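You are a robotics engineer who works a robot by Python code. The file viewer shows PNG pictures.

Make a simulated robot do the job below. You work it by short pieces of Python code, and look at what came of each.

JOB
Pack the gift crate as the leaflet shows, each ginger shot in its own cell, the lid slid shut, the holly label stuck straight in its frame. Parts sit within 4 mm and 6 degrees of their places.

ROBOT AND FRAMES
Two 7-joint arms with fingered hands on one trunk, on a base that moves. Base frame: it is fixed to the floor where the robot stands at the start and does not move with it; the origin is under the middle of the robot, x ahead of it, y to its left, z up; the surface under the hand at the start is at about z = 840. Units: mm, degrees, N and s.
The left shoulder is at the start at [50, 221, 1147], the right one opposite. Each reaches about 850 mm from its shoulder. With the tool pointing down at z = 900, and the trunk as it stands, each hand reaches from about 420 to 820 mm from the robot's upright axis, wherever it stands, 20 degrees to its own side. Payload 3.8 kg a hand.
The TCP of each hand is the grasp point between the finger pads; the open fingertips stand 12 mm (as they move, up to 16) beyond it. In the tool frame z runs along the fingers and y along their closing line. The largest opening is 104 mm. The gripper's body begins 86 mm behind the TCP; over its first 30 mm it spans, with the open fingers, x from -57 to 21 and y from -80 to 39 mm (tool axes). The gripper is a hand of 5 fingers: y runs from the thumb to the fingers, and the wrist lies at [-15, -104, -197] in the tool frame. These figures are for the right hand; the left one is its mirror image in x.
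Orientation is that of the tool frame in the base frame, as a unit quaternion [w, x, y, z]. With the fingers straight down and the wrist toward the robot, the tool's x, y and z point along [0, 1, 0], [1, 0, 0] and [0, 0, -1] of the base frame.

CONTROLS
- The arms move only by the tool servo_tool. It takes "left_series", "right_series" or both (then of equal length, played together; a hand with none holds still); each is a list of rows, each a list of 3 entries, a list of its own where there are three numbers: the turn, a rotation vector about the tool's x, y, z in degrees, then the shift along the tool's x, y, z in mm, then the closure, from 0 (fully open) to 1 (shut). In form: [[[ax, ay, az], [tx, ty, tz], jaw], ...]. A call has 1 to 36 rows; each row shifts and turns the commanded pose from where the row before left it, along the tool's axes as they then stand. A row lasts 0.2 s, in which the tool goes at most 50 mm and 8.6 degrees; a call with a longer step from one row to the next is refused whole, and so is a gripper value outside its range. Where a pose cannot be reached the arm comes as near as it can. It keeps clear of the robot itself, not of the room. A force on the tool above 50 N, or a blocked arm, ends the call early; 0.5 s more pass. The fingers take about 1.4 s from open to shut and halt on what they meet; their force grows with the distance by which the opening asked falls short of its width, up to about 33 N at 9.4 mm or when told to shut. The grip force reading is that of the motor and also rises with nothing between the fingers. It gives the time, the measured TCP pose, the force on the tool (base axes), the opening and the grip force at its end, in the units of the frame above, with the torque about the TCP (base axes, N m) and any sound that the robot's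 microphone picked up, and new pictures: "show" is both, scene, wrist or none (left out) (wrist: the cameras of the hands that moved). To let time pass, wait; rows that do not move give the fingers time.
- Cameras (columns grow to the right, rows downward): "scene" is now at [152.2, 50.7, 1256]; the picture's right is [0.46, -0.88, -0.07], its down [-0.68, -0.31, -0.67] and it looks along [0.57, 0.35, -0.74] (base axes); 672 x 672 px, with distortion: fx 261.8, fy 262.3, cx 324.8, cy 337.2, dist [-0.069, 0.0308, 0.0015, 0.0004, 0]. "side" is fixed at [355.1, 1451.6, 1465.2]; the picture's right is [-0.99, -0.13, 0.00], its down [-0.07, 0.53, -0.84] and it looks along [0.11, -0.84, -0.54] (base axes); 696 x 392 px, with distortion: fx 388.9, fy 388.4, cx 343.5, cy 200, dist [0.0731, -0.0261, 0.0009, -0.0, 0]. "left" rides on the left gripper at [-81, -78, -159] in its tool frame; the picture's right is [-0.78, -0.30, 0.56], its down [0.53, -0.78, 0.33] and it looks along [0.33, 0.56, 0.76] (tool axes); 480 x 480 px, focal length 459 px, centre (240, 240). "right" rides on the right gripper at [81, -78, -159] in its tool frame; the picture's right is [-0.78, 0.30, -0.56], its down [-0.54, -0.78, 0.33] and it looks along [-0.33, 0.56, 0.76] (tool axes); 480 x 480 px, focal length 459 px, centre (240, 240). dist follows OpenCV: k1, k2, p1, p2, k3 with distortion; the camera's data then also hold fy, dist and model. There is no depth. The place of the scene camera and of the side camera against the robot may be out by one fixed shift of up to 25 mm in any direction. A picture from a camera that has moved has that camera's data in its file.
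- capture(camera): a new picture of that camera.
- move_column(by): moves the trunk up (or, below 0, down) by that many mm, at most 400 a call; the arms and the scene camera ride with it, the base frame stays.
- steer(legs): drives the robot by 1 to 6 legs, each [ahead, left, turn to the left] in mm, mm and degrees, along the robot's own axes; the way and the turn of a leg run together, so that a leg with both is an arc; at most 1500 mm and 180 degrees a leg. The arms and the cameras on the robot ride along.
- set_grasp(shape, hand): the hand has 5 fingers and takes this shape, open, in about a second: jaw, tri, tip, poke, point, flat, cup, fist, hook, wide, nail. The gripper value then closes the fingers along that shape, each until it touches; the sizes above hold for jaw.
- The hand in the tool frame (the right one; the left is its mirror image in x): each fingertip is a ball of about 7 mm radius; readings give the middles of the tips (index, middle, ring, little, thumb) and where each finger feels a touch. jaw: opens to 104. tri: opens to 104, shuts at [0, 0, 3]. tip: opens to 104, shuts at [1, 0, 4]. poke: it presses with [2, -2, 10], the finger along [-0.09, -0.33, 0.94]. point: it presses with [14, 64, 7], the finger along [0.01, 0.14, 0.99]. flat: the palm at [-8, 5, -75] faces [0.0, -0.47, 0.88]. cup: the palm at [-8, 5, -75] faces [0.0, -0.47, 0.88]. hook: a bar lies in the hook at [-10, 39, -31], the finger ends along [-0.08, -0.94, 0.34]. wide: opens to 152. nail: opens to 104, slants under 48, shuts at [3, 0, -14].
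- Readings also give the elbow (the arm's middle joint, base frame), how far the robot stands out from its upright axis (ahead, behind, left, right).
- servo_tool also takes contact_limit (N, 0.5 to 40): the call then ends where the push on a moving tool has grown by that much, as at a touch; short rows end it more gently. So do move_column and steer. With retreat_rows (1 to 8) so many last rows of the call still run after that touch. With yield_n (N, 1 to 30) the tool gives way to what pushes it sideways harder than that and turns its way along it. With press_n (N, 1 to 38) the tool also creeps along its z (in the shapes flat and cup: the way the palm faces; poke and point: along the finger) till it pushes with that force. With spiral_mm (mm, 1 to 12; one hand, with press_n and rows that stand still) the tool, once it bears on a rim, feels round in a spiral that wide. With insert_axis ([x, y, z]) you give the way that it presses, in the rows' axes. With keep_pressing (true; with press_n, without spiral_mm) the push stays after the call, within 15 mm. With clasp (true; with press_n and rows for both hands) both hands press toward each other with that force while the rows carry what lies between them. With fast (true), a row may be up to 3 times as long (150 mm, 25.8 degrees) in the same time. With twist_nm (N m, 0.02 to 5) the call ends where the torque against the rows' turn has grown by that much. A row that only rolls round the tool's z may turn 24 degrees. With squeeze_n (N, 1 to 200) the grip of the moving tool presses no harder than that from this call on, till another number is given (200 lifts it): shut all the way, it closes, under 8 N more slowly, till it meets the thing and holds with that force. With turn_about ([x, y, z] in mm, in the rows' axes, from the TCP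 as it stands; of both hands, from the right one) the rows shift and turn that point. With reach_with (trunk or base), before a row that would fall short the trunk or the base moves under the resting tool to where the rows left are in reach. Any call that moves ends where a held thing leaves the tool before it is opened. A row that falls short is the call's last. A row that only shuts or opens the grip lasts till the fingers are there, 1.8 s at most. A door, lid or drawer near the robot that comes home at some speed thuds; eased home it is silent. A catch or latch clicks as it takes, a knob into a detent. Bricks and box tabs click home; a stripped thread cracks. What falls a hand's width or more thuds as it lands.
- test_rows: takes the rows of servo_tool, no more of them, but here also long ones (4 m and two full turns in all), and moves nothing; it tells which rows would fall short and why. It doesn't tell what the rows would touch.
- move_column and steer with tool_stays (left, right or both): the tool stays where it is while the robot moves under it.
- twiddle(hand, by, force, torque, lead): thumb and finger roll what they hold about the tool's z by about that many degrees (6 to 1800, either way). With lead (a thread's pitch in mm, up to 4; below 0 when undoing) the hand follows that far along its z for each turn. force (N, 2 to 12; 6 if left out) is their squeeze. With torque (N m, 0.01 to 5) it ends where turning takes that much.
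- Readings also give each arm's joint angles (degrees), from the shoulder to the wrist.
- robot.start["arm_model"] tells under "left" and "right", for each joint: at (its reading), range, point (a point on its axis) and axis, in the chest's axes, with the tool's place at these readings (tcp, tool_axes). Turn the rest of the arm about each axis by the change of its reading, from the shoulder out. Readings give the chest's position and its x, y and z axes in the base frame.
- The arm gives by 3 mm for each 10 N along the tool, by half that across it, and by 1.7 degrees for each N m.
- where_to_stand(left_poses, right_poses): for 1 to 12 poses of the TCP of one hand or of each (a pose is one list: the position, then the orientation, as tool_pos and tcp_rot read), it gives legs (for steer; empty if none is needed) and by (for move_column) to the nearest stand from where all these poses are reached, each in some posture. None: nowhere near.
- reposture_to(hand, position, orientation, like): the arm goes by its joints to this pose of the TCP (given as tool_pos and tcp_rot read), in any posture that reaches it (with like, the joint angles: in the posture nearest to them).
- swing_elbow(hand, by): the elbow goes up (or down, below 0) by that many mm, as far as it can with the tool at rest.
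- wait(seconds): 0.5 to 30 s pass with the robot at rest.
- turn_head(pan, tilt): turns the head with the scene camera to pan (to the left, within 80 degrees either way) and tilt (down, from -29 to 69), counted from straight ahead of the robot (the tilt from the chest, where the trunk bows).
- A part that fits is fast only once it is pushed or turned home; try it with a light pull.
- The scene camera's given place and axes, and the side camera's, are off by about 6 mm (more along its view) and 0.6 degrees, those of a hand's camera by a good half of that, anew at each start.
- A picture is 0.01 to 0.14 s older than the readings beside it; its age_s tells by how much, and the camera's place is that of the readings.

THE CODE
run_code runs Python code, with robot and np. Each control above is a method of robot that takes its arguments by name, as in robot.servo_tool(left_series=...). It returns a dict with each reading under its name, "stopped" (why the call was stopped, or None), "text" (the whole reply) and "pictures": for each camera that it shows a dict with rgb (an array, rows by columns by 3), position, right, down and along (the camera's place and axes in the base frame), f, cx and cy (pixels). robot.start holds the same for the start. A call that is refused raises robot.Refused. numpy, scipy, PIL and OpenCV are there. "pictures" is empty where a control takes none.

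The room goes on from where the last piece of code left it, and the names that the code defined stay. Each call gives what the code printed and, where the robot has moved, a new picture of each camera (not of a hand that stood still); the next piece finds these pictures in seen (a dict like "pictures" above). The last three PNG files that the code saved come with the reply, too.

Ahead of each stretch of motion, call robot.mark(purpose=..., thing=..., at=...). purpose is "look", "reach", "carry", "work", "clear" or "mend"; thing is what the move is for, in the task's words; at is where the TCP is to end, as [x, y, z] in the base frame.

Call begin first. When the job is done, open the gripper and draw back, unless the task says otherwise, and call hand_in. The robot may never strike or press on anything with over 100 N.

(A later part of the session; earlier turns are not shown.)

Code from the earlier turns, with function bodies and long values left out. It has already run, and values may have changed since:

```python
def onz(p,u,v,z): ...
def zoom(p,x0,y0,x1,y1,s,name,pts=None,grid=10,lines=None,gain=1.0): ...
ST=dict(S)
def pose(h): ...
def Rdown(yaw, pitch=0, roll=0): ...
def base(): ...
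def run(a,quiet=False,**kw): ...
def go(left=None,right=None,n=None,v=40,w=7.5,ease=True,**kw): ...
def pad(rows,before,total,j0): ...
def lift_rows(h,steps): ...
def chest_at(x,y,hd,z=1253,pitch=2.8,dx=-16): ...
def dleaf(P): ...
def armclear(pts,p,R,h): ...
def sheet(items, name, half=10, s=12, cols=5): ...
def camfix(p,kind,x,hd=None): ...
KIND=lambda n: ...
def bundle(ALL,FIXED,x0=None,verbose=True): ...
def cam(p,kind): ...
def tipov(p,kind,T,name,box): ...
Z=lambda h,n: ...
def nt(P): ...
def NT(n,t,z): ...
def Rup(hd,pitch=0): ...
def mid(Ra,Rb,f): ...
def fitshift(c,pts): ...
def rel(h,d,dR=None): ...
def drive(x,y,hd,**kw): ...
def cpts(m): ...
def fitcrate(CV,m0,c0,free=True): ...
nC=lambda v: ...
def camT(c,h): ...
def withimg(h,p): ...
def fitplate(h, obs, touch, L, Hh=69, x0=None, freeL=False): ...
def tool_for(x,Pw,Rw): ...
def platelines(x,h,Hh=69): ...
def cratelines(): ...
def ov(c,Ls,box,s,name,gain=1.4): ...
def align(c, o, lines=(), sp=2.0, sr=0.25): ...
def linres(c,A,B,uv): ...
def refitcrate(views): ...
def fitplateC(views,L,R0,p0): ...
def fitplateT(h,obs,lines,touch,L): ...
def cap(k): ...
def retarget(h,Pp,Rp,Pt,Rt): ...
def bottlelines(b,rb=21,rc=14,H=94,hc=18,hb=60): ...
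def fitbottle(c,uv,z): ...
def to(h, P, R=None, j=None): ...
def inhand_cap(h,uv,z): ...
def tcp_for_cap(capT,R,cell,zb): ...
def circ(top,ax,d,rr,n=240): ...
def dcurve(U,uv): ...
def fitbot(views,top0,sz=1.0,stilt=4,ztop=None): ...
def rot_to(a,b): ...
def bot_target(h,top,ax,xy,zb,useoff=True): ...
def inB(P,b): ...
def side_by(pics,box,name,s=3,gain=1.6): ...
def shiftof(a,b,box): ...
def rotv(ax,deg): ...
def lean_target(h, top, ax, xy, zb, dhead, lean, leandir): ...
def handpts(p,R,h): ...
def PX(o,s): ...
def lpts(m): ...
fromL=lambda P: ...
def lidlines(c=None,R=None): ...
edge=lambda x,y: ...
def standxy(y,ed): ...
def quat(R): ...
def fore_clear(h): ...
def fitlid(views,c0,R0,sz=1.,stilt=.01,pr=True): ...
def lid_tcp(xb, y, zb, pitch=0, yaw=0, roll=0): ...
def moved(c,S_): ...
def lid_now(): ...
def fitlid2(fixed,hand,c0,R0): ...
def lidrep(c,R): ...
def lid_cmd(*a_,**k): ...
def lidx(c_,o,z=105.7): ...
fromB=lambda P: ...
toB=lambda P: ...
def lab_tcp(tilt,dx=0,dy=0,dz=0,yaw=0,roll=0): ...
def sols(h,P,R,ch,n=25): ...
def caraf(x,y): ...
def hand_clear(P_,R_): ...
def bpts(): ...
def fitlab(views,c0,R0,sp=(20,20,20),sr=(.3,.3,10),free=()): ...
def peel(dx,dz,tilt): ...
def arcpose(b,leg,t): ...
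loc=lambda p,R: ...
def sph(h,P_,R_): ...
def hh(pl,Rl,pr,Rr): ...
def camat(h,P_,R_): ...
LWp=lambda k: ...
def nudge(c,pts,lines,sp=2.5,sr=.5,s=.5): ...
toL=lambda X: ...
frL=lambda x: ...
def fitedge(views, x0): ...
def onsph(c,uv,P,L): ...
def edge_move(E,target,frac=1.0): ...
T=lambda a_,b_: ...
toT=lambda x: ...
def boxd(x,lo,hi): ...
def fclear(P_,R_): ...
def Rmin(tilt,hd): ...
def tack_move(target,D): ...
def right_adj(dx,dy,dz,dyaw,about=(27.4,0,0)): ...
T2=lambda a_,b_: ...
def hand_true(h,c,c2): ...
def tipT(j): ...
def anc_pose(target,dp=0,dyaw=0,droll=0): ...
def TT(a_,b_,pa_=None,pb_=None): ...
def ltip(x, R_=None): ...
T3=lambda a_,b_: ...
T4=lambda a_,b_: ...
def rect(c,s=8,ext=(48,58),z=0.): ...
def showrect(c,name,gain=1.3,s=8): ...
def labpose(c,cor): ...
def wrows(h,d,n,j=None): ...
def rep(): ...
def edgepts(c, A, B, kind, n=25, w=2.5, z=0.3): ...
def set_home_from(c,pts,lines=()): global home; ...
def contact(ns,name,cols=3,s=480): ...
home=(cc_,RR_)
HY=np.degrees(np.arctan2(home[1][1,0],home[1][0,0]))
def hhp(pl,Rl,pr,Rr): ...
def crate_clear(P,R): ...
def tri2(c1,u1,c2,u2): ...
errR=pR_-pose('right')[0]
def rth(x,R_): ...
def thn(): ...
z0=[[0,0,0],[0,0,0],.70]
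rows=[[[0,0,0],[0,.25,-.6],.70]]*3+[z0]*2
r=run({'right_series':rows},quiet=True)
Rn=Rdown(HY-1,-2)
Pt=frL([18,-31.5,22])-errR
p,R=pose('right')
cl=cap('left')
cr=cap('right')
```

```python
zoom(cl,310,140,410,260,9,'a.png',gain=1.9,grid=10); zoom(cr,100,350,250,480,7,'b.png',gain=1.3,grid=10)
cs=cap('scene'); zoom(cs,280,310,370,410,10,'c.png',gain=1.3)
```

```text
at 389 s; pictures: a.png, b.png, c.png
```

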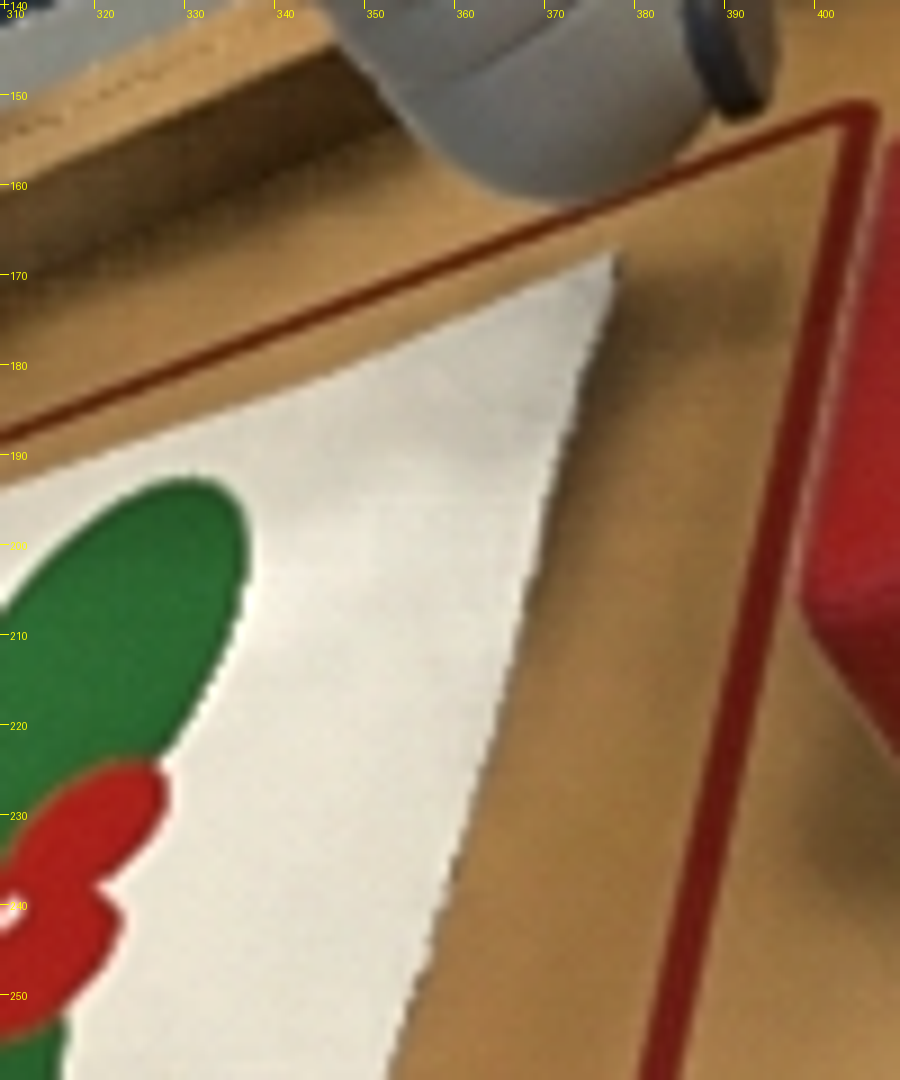

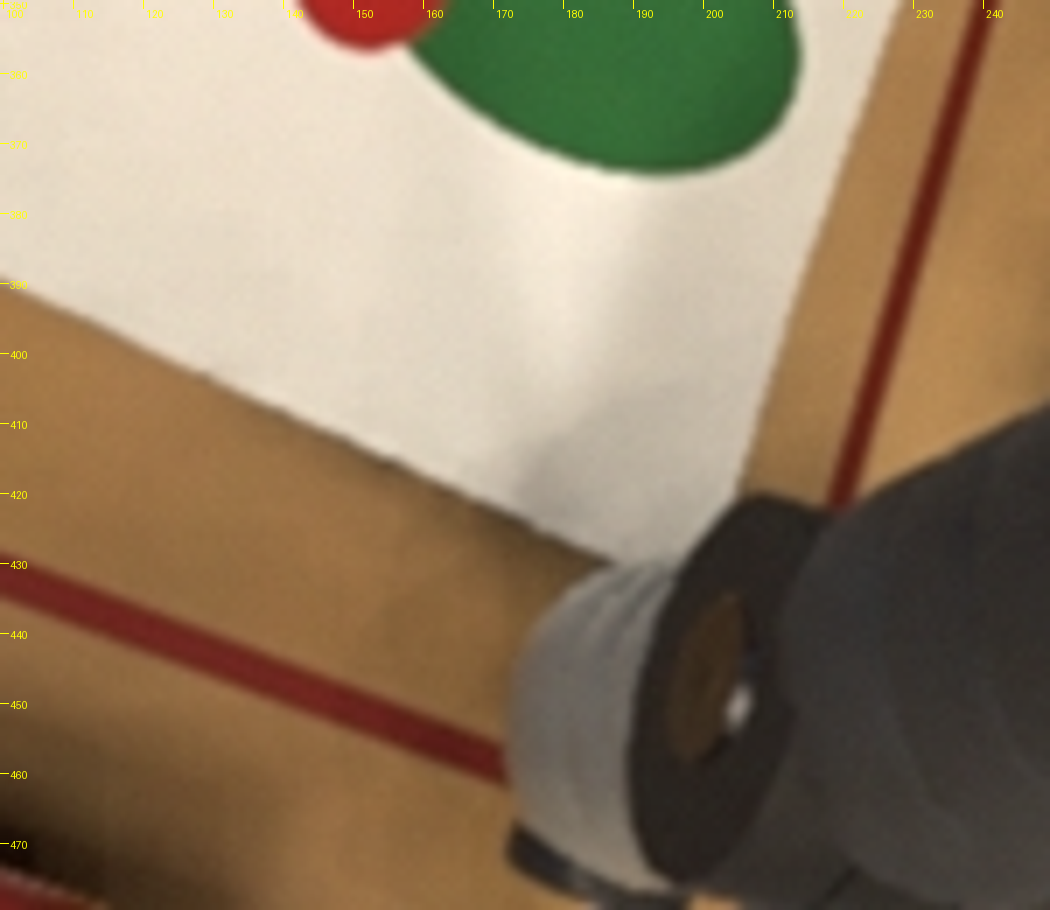

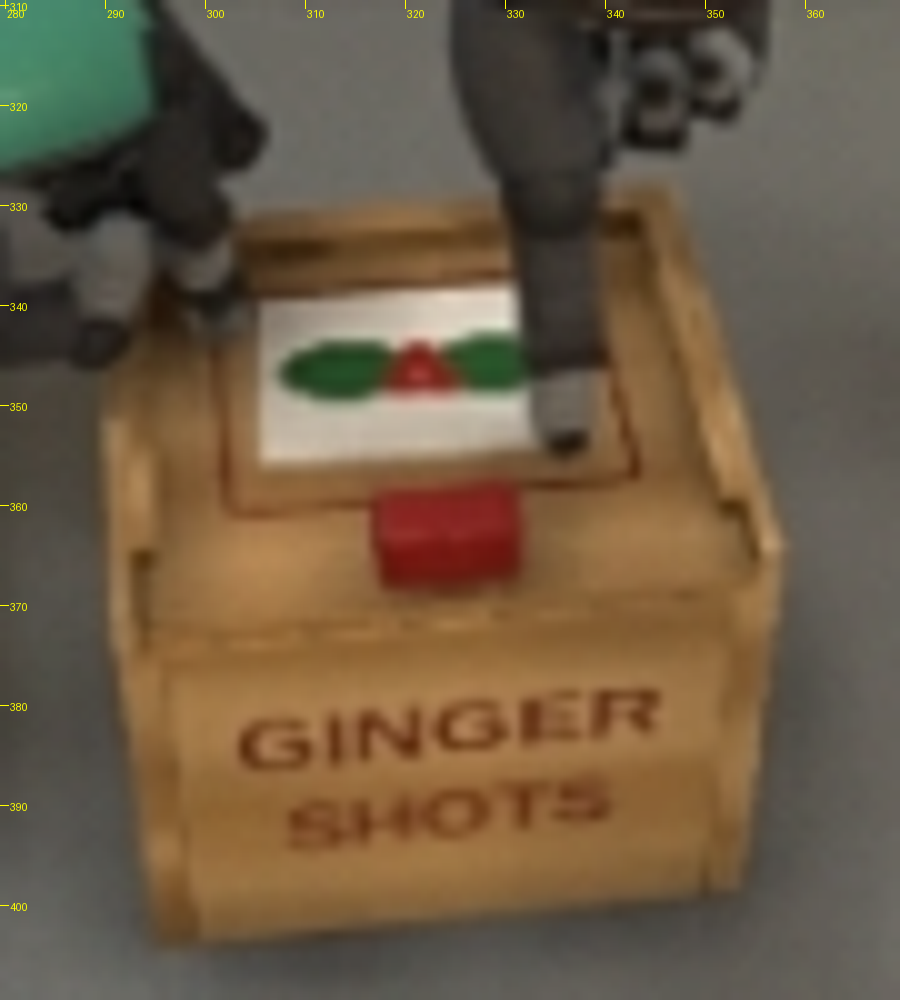

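```python
oL={'fFR':(405.7,150.6),'fFL':(371.0,313.3),'fBR':(286.0,197.3)}; lL=[('fFL','fBL',(256,329.3)),('fBL','fBR',(242.5,300))]
oR={'fBR':(252,310.3)}; lR=[('fFL','fFR',(0.5,393.7)),('fFL','fFR',(171,458.8)),('fFR','fBR',(219.8,421.5)),('fBL','fBR',(103,227.3)),('fFL','fBL',(54,250.5)),('fFL','fBL',(0.5,343.5))]
cc_,RR_=fitlid([(cl,oL,lL,.5),(cr,oR,lR,.5)],home[0],home[1],sz=.1); home=(cc_,RR_); HY=np.degrees(np.arctan2(RR_[1,0],RR_[0,0])); print(home[0],HY)
cl2=nudge(cl,oL,lL,4,1); cr2=nudge(cr,oR,lR,4,1)
errR=hand_true('right',cr,cr2)[0]-pose('right')[0]; print(errR, hand_true('left',cl,cl2)[0]-pose('left')[0])
for z in (0.4,1.5,2.5,3.5,4.5): print(z,toL(onz(cl2,377.8,167.3,home[0][2]+z)).round(1))
labpose(cl2,{'FL':(339.5,300.3),'BR':(288.2,200.8)}); labpose(cr2,{'FL':(22,352.3),'BR':(240.3,314.5),'BL':(97.7,227.7)})
thn()
```

```text
lid fit [4.46, -2.14, -0.08, -0.0, 0.0, 2.21] res [ 0.7  -2.09  2.11 -7.63  0.98 -1.66 -4.78  1.46 -1.53 -0.52  0.74  1.22  2.76  0.2   0.35  1.71 -0.75 -0.06  0.01]
[475.14 -13.31 953.98] 15.36836326810823
nudge [-0.54 -2.62  1.01 -0.45 -0.2   0.26] res [-0.15  0.15  0.17 -0.22  0.34 -0.02  0.27  0.42]
nudge [-0.55 -0.31 -0.81  0.23  0.05  0.17] res [ 0.08  0.07 -0.4   0.41  0.16  0.1  -0.61  0.49]
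[ 0.08  0.15 -0.65] [-0.23 -0.95  0.7 ]
0.4 [-23.1 -40.2   0.4]
1.5 [-24.  -38.4   1.5]
2.5 [-24.9 -36.8   2.5]
3.5 [-25.7 -35.2   3.5]
4.5 [-26.6 -33.6   4.5]
{'FL': [-21.5, 37.8], 'BR': [32.6, -41.0]} -> centre [ 5.57 -1.57] yaw -2.19 res 0.36
{'FL': [-21.5, 38.1], 'BR': [31.1, -40.2], 'BL': [34.6, 35.6]} -> centre [ 4.72 -1.05] yaw -2.66 res 0.24
thumb [-34.9 -27.9  17.7] index [ 67.8 -33.4  13. ] F [-0.8  0.3  0.5] touch [None, None, None, None, [-2.2, -19.2, -7.1]] w 85.1 LF [-2.9  3.   9.4]
at 389 s; pictures: none, as the robot has not moved
```

```python
HD_=15.; u=np.array([np.cos(np.radians(HD_)),np.sin(np.radians(HD_)),0])
Rn=Rdown(HY+HD_,2.5); th=np.array([1.0,-25.0,-14.6]); JN=.66
b0=np.array([-24.7,-34.5,13])-11.5*u
Pt=frL(b0)-Rn@th-errR
robot.mark(purpose='mend',thing='holly label',at=[float(x) for x in Pt+home[1]@(10*u)-[0,0,5]])
p,R=pose('right')
print(hhp(*pose('left'),Pt+home[1]@(12*u),Rn))
go(right=[(p+home[1]@[-3,0,8],mid(R,Rn,.2),.25),(frL([-4,-32,22]),mid(R,Rn,.7),.55),(Pt+[0,0,5],Rn,JN),(Pt,Rn,JN)],n=11); thn(); print(ST['right_fingertips'])
r=run({'right_series':wrows('right',[0,0,-8],4)},contact_limit=1.5,quiet=True); print(r['stopped']); thn()
cl=cap('left'); cr=cap('right')
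zoom(cl,330,120,430,220,9,'a.png',gain=1.8,grid=20); zoom(cr,130,240,330,460,5,'b.png',gain=1.6,grid=20)
```

```text
(20, (10, 42, -30), (13, 32, -75))
t 391.6 stopped None base [-58.1, -102.9, 8.7] chest [-75.6, -103.7, 1254.5]
right [486.6, -43.6, 953.0] yaw 30.4 z [0.034, 0.02, -0.999] F [-0.5, 0.3, 1.3] w 36.3 g 0.0 q [47.0, 22.8, -50.5, 95.4, 29.4, -72.5, 29.4] el [216.6, -376.2, 1068.2]
   left_still pressing with 10
   left_touch [[-1.8, 2.5, 8.9], None, None, None, None]
   right joints allow a turn about the tool's z of [90.0, -110.0]
thumb [-33.2 -37.5  13.7] index [ 14.9 -24.3  13.3] F [-0.4  0.4  1.3] touch [None, None, None, None, [-2.2, -19.2, -7.1]] w 36.3 LF [-0.5  1.7  9.2]
[[1.8, 24.0, -14.0], [-8.8, -4.8, -48.1], [-24.7, -6.2, -55.5], [-36.7, -8.3, -63.1], [1.5, -25.8, -16.4]]
stopped in row 4 (right hand): the force on the tool changed by as much as was asked; the commanded pose now lies on the row's line, as far along as the tool got
thumb [-35.  -36.1   7. ] index [ 13.5 -22.9   8. ] F [-0.1 -0.8 -0. ] touch [None, None, None, None, [-2.2, -19.2, -7.1]] w 35.5 LF [0.2 0.9 8.7]
at 393 s; pictures: scene, right, side, a.png, b.png
```

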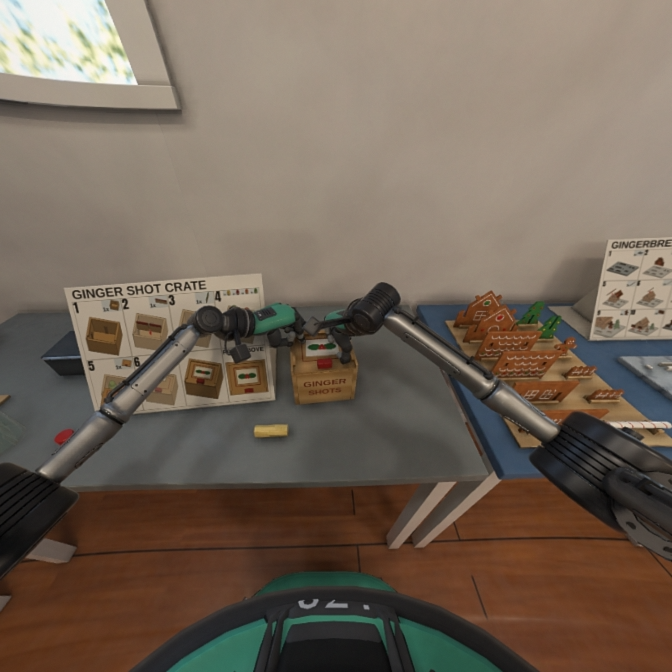

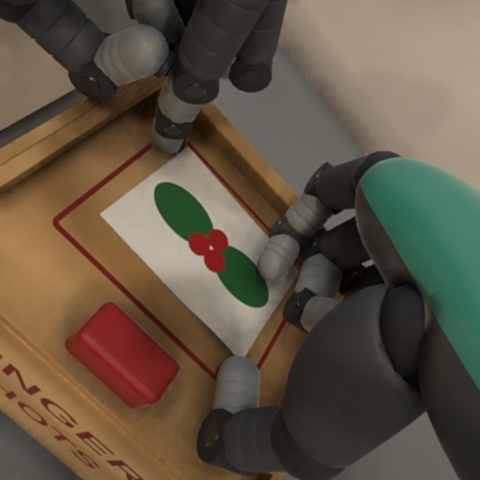

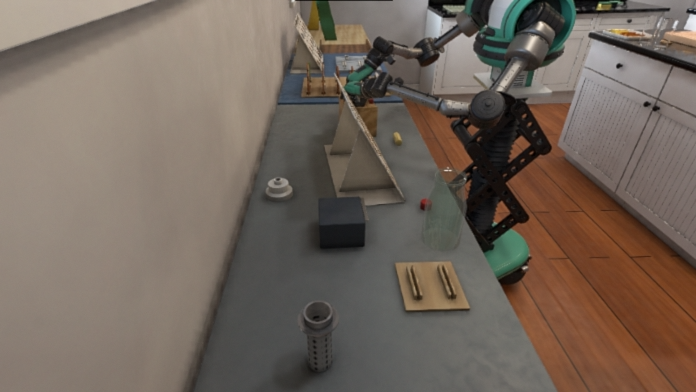

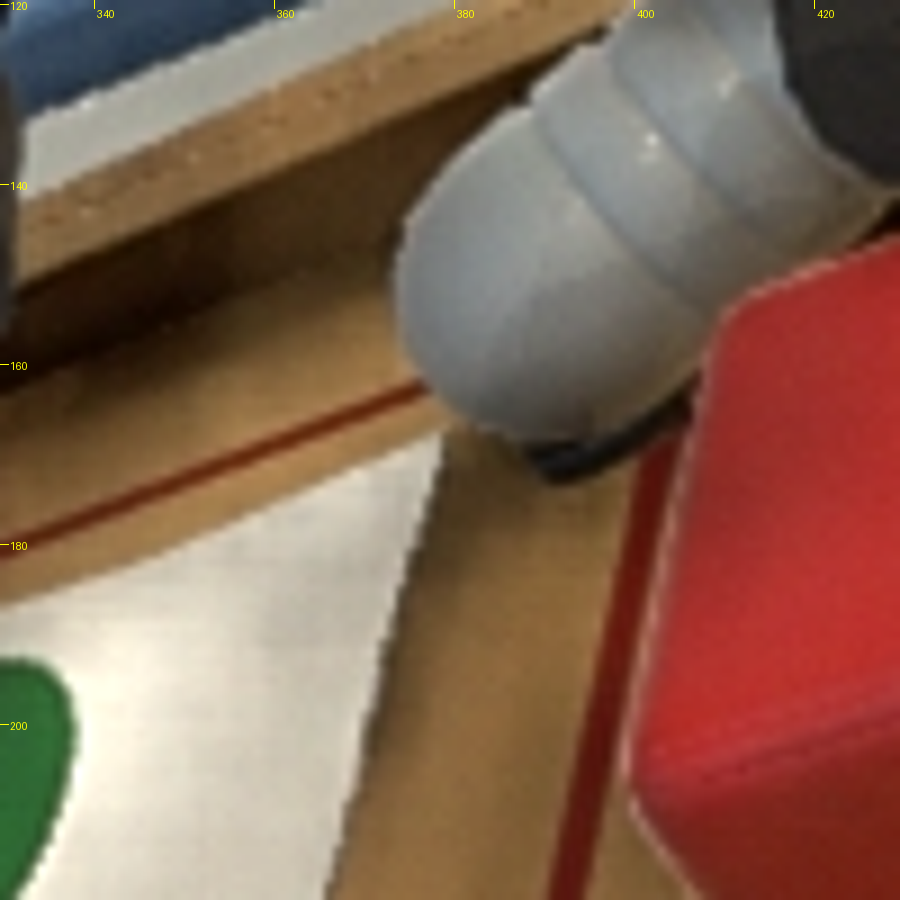

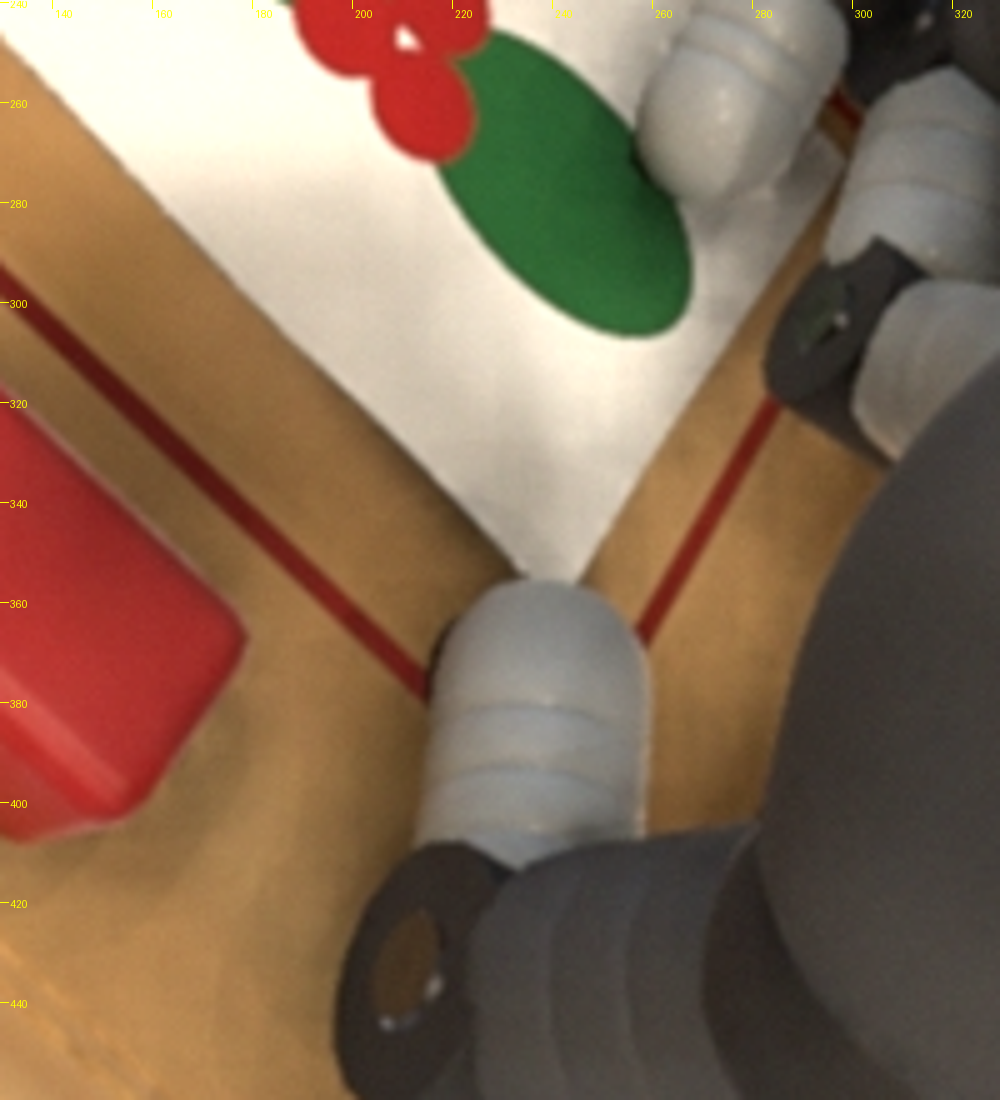

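```python
rows=[[[-.3,0,0],[0,1.1,.2],JN]]*3+[[[0,0,0],[0,1.0,0],JN]]*6
r=run({'right_series':rows},press_n=1.5,contact_limit=3,quiet=True); print(r['stopped']); thn()
cl=cap('left'); cr=cap('right')
zoom(cl,320,120,420,220,9,'a.png',gain=1.8,grid=20); zoom(cr,130,240,330,460,5,'b.png',gain=1.6,grid=20)
```

```text
stopped in row 3 (right hand): the force on the tool changed by as much as was asked; the commanded pose now lies on the row's line, as far along as the tool got
thumb [-33.7 -36.2   6.6] index [ 14.7 -23.    8.2] F [0.  0.4 0.4] touch [None, None, None, None, [-2.2, -19.2, -7.1]] w 35.5 LF [-0.5  0.4 10. ]
at 394 s; pictures: scene, side, a.png, b.png
```

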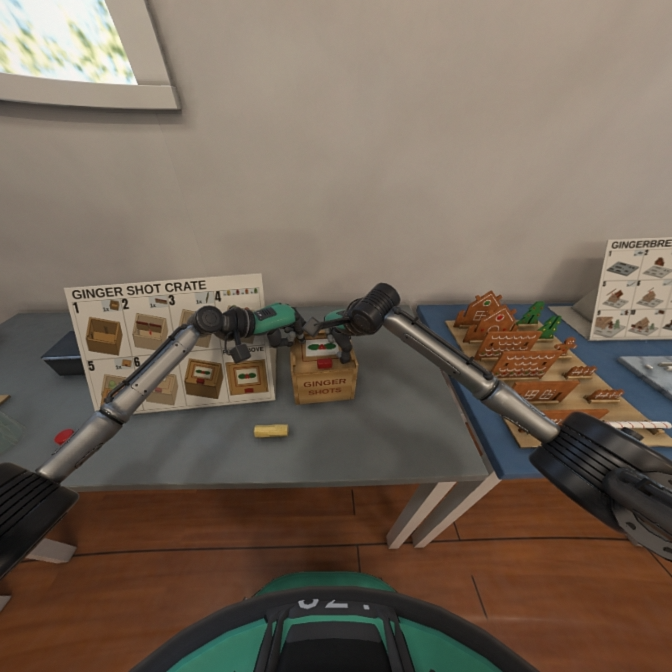

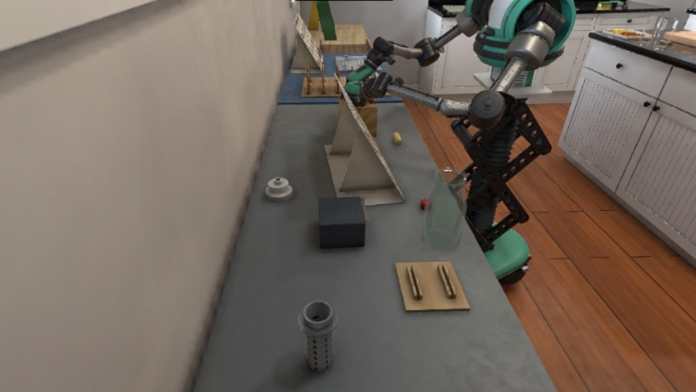

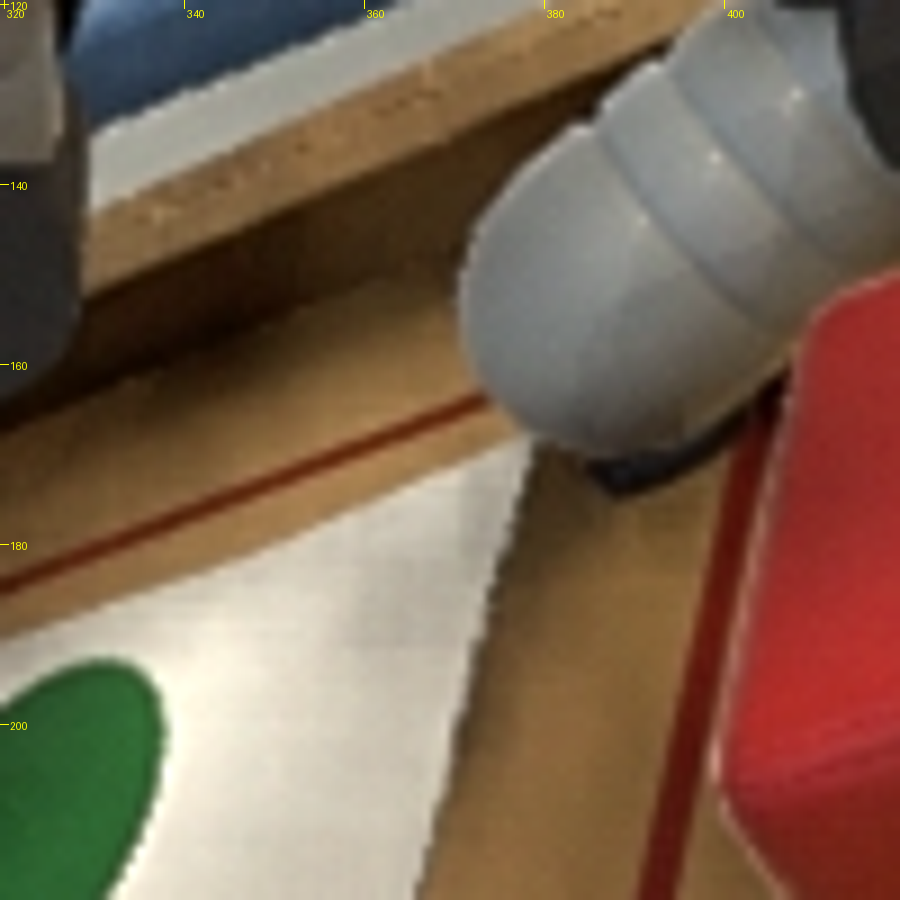

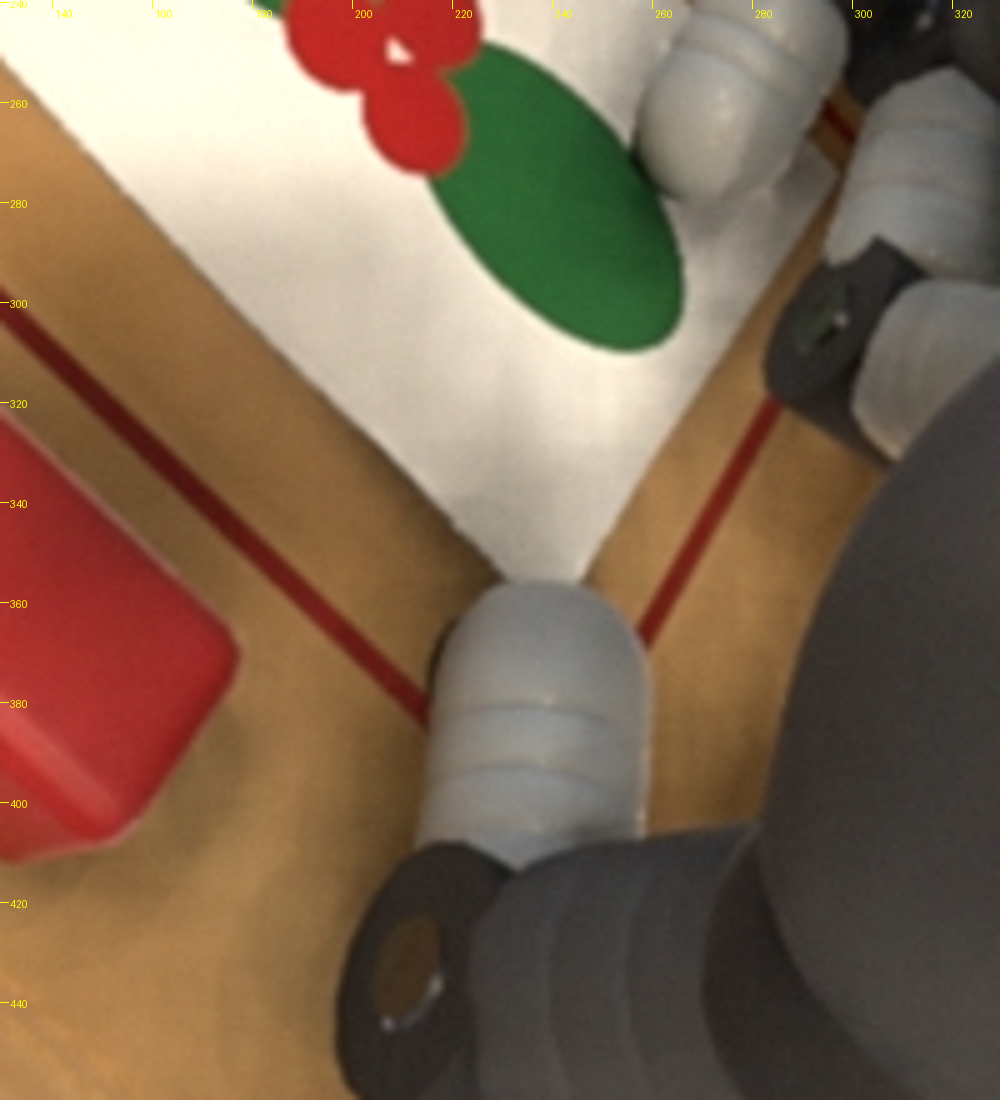

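```python
rows=wrows('right',home[1]@(1.4*u)-[0,0,.7],1)+wrows('right',home[1]@(5.8*u),4)+[[[0,0,0],[0,0,0],JN]]*2
r=run({'right_series':rows},quiet=True); print(r['stopped'],home[1].T@np.array(r['right_mean force']),r.get('right_touch')); thn()
cl=cap('left'); cr=cap('right')
zoom(cl,320,120,420,220,9,'a.png',gain=1.8,grid=20); zoom(cr,130,240,330,460,5,'b.png',gain=1.6,grid=20)
```

```text
None [-5.16 -0.25  2.91] [None, None, None, None, [0.8, -24.0, -7.6]]
thumb [-28.9 -33.2   5.9] index [ 19.9 -19.1   7.3] F [-4.7  0.   2.3] touch [None, None, None, None, [0.8, -24.0, -7.6]] w 35.9 LF [ 0.2  1.9 10.5]
at 396 s; pictures: scene, right, side, a.png, b.png
```

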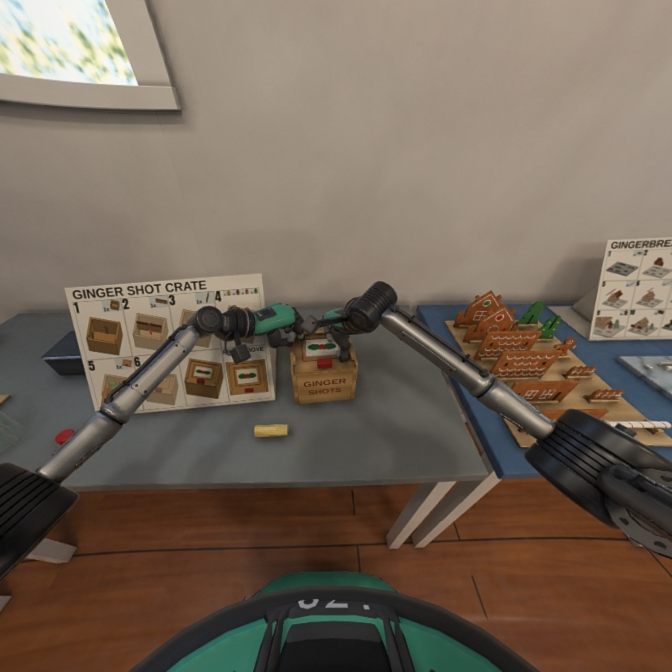

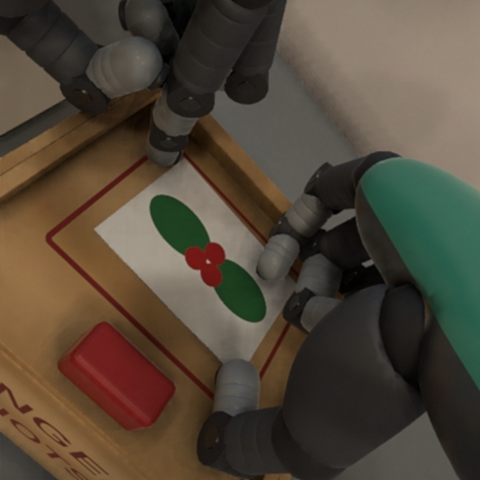

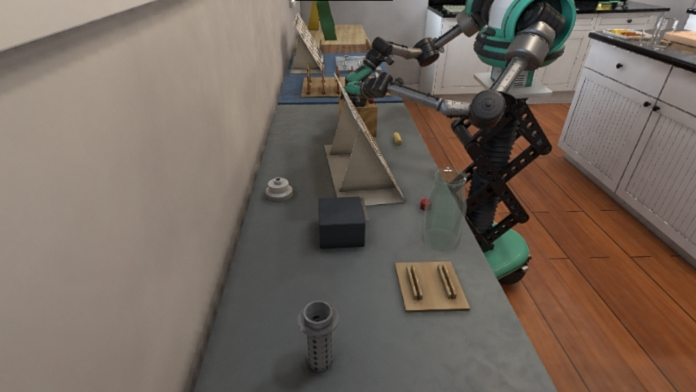

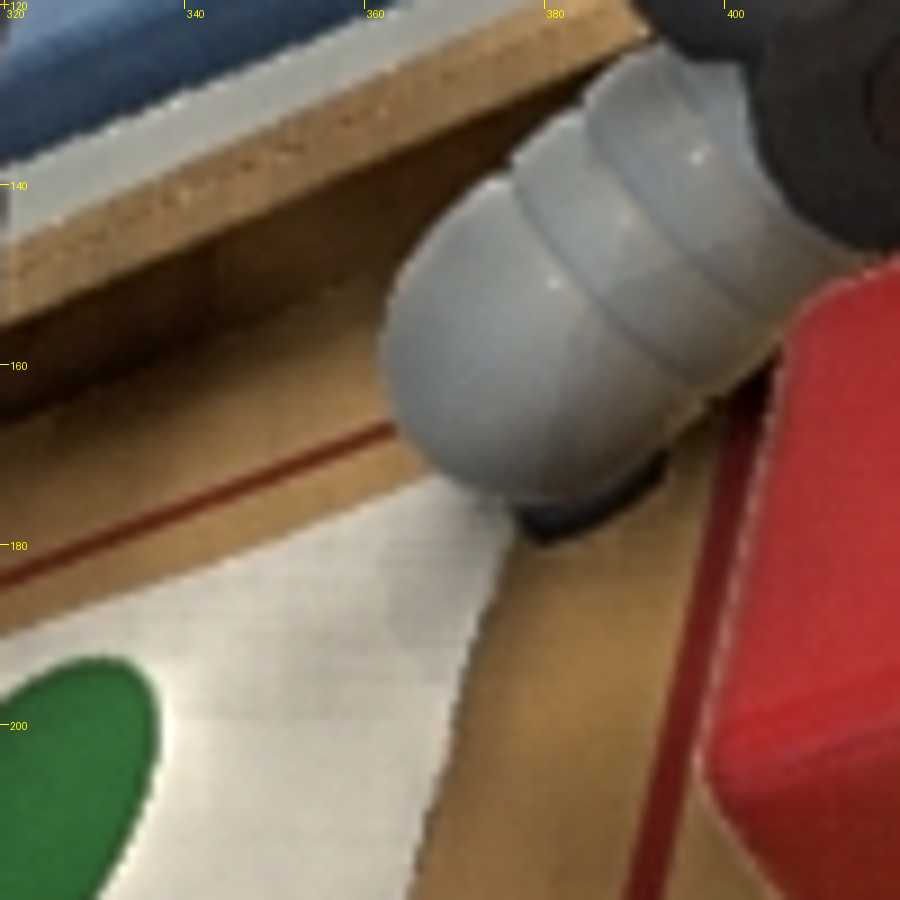

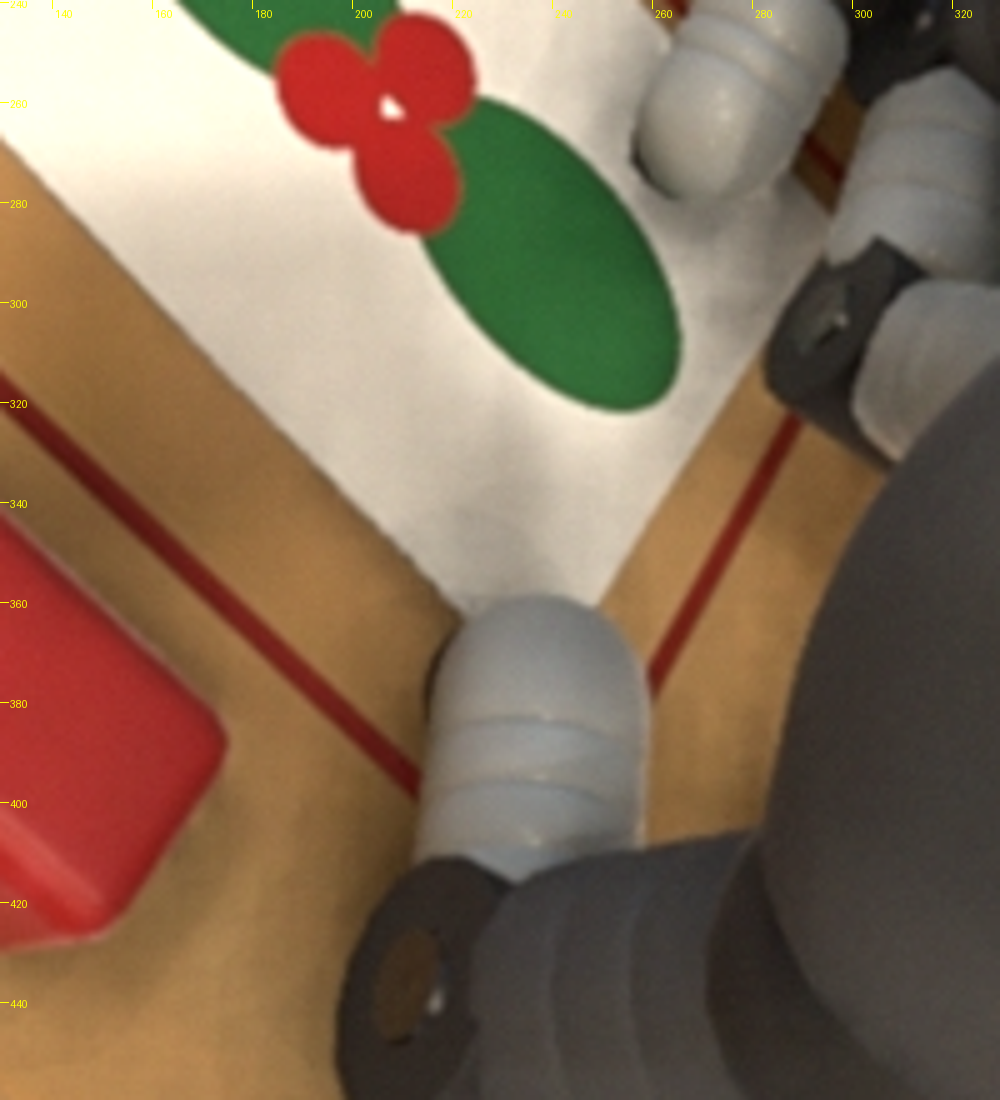

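```python
def look(name='a.png',box=(300,110,430,230),boxr=(130,240,330,460)):
    global cl,cr
    cl=cap('left'); cr=cap('right')
    zoom(cl,*box,900/max(box[2]-box[0],box[3]-box[1]),'a.png',gain=1.8,grid=20); zoom(cr,*boxr,1000/max(boxr[2]-boxr[0],boxr[3]-boxr[1]),'b.png',gain=1.5,grid=20)
def rr_go(rows,**kw):
    r=run({'right_series':rows+[[[0,0,0],[0,0,0],rows[-1][2]]]*2},quiet=True,**kw); print(r['stopped'],'meanF',(home[1].T@np.array(r.get('right_mean force',[0,0,0]))).round(2),r.get('right_touch'),r.get('heard')); thn(); return r
r=rr_go(wrows('right',[0,0,4.0]-home[1]@(.8*u),7)); look()
```

```text
None meanF [-5.05  0.46 -0.62] [None, None, None, None, [0.4, -21.0, -8.1]] None
thumb [-30.3 -34.2   8.8] index [ 17.8 -20.4  10.5] F [-5.2  0.6 -0.2] touch [None, None, None, None, [0.4, -21.0, -8.1]] w 35.2 LF [ 0.6  0.7 10.6]
at 398 s; pictures: scene, side, a.png, b.png
```

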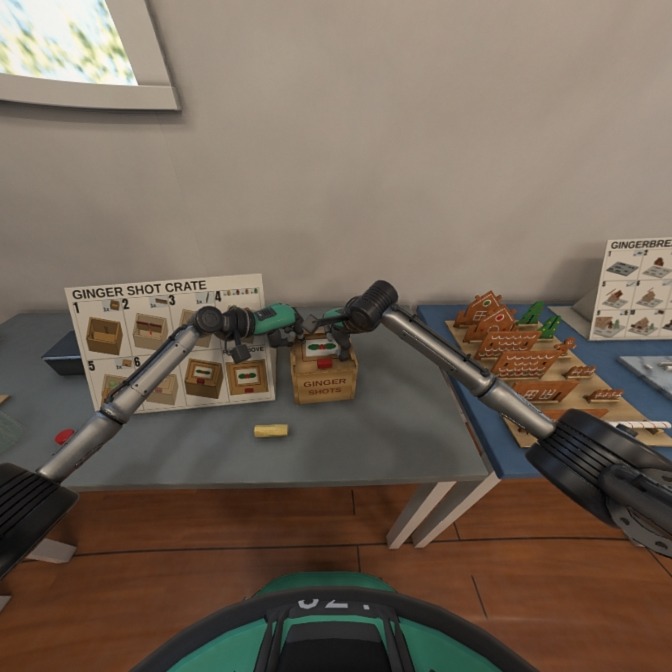

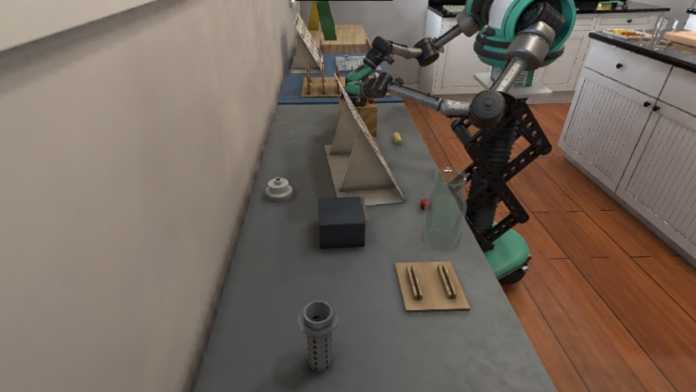

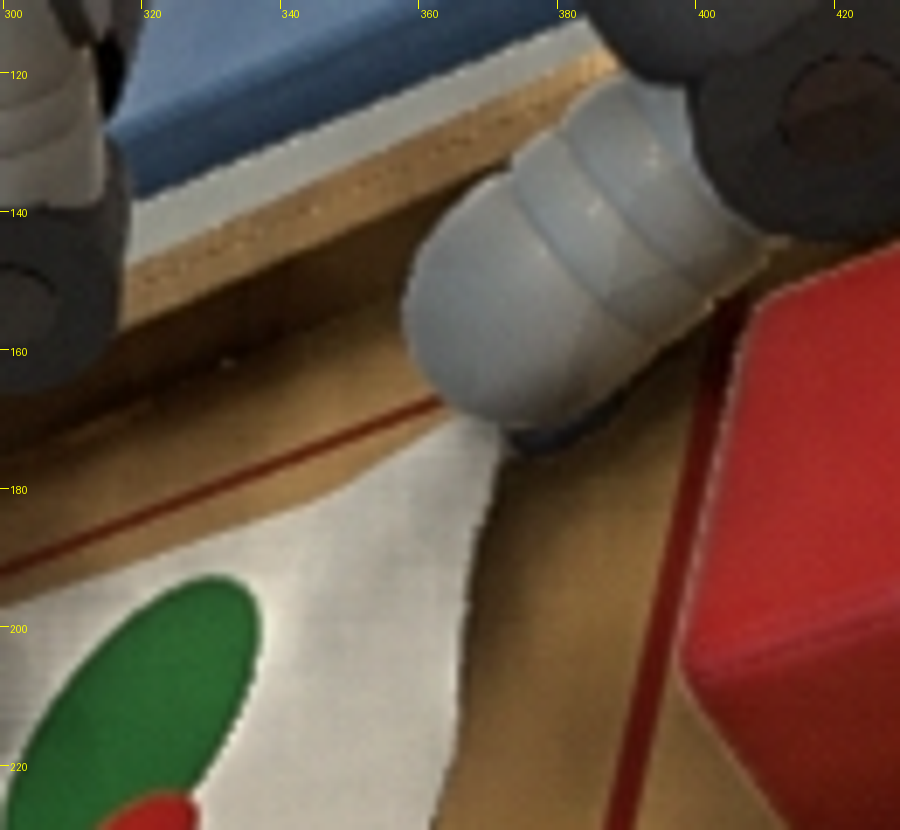

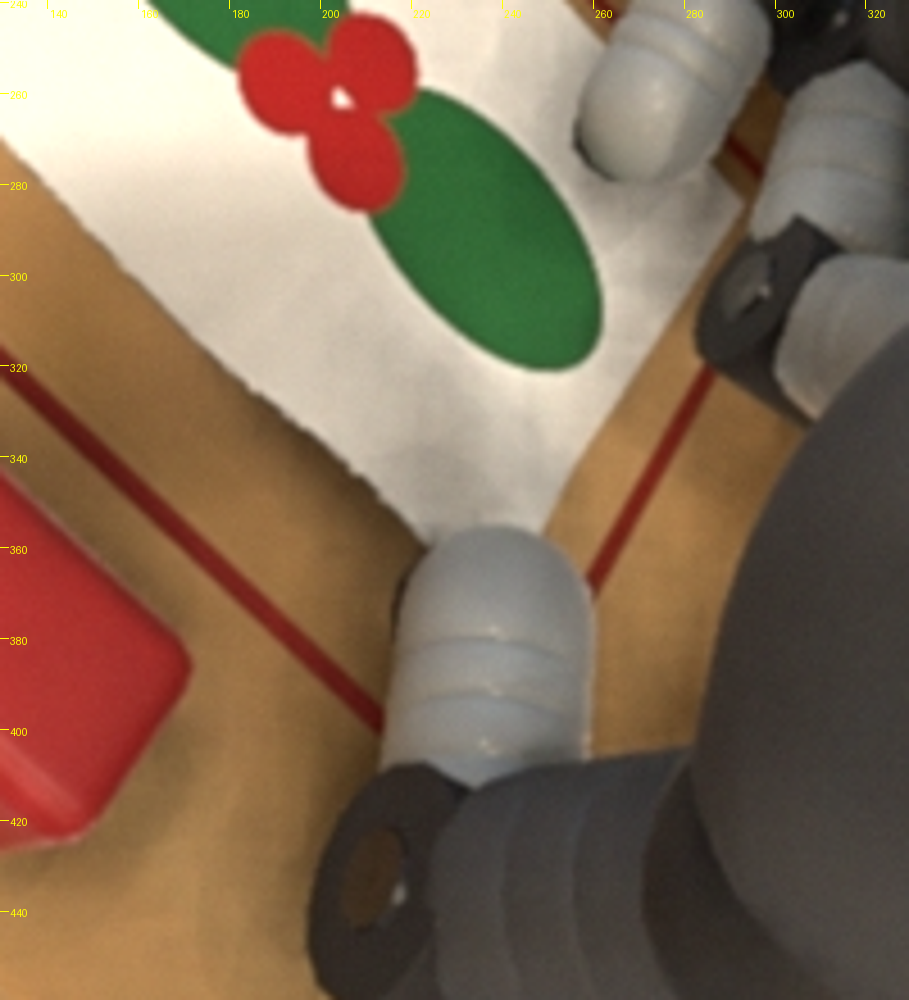

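```python
u2=np.array([np.cos(np.radians(28)),np.sin(np.radians(28)),0])
r=rr_go(wrows('right',[0,0,5.5]+home[1]@(1.2*u2),8)); look(box=(280,100,420,260))
```

```text
None meanF [-3.26 -0.12  1.36] [None, None, None, None, [-0.8, -18.8, -8.9]] None
thumb [-27.1 -31.8  15.4] index [ 20.2 -19.1  17.1] F [-3.4  0.1  1.8] touch [None, None, None, None, [-0.8, -18.8, -8.9]] w 34.9 LF [ 0.5  0.2 10. ]
at 400 s; pictures: scene, right, side, a.png, b.png
```

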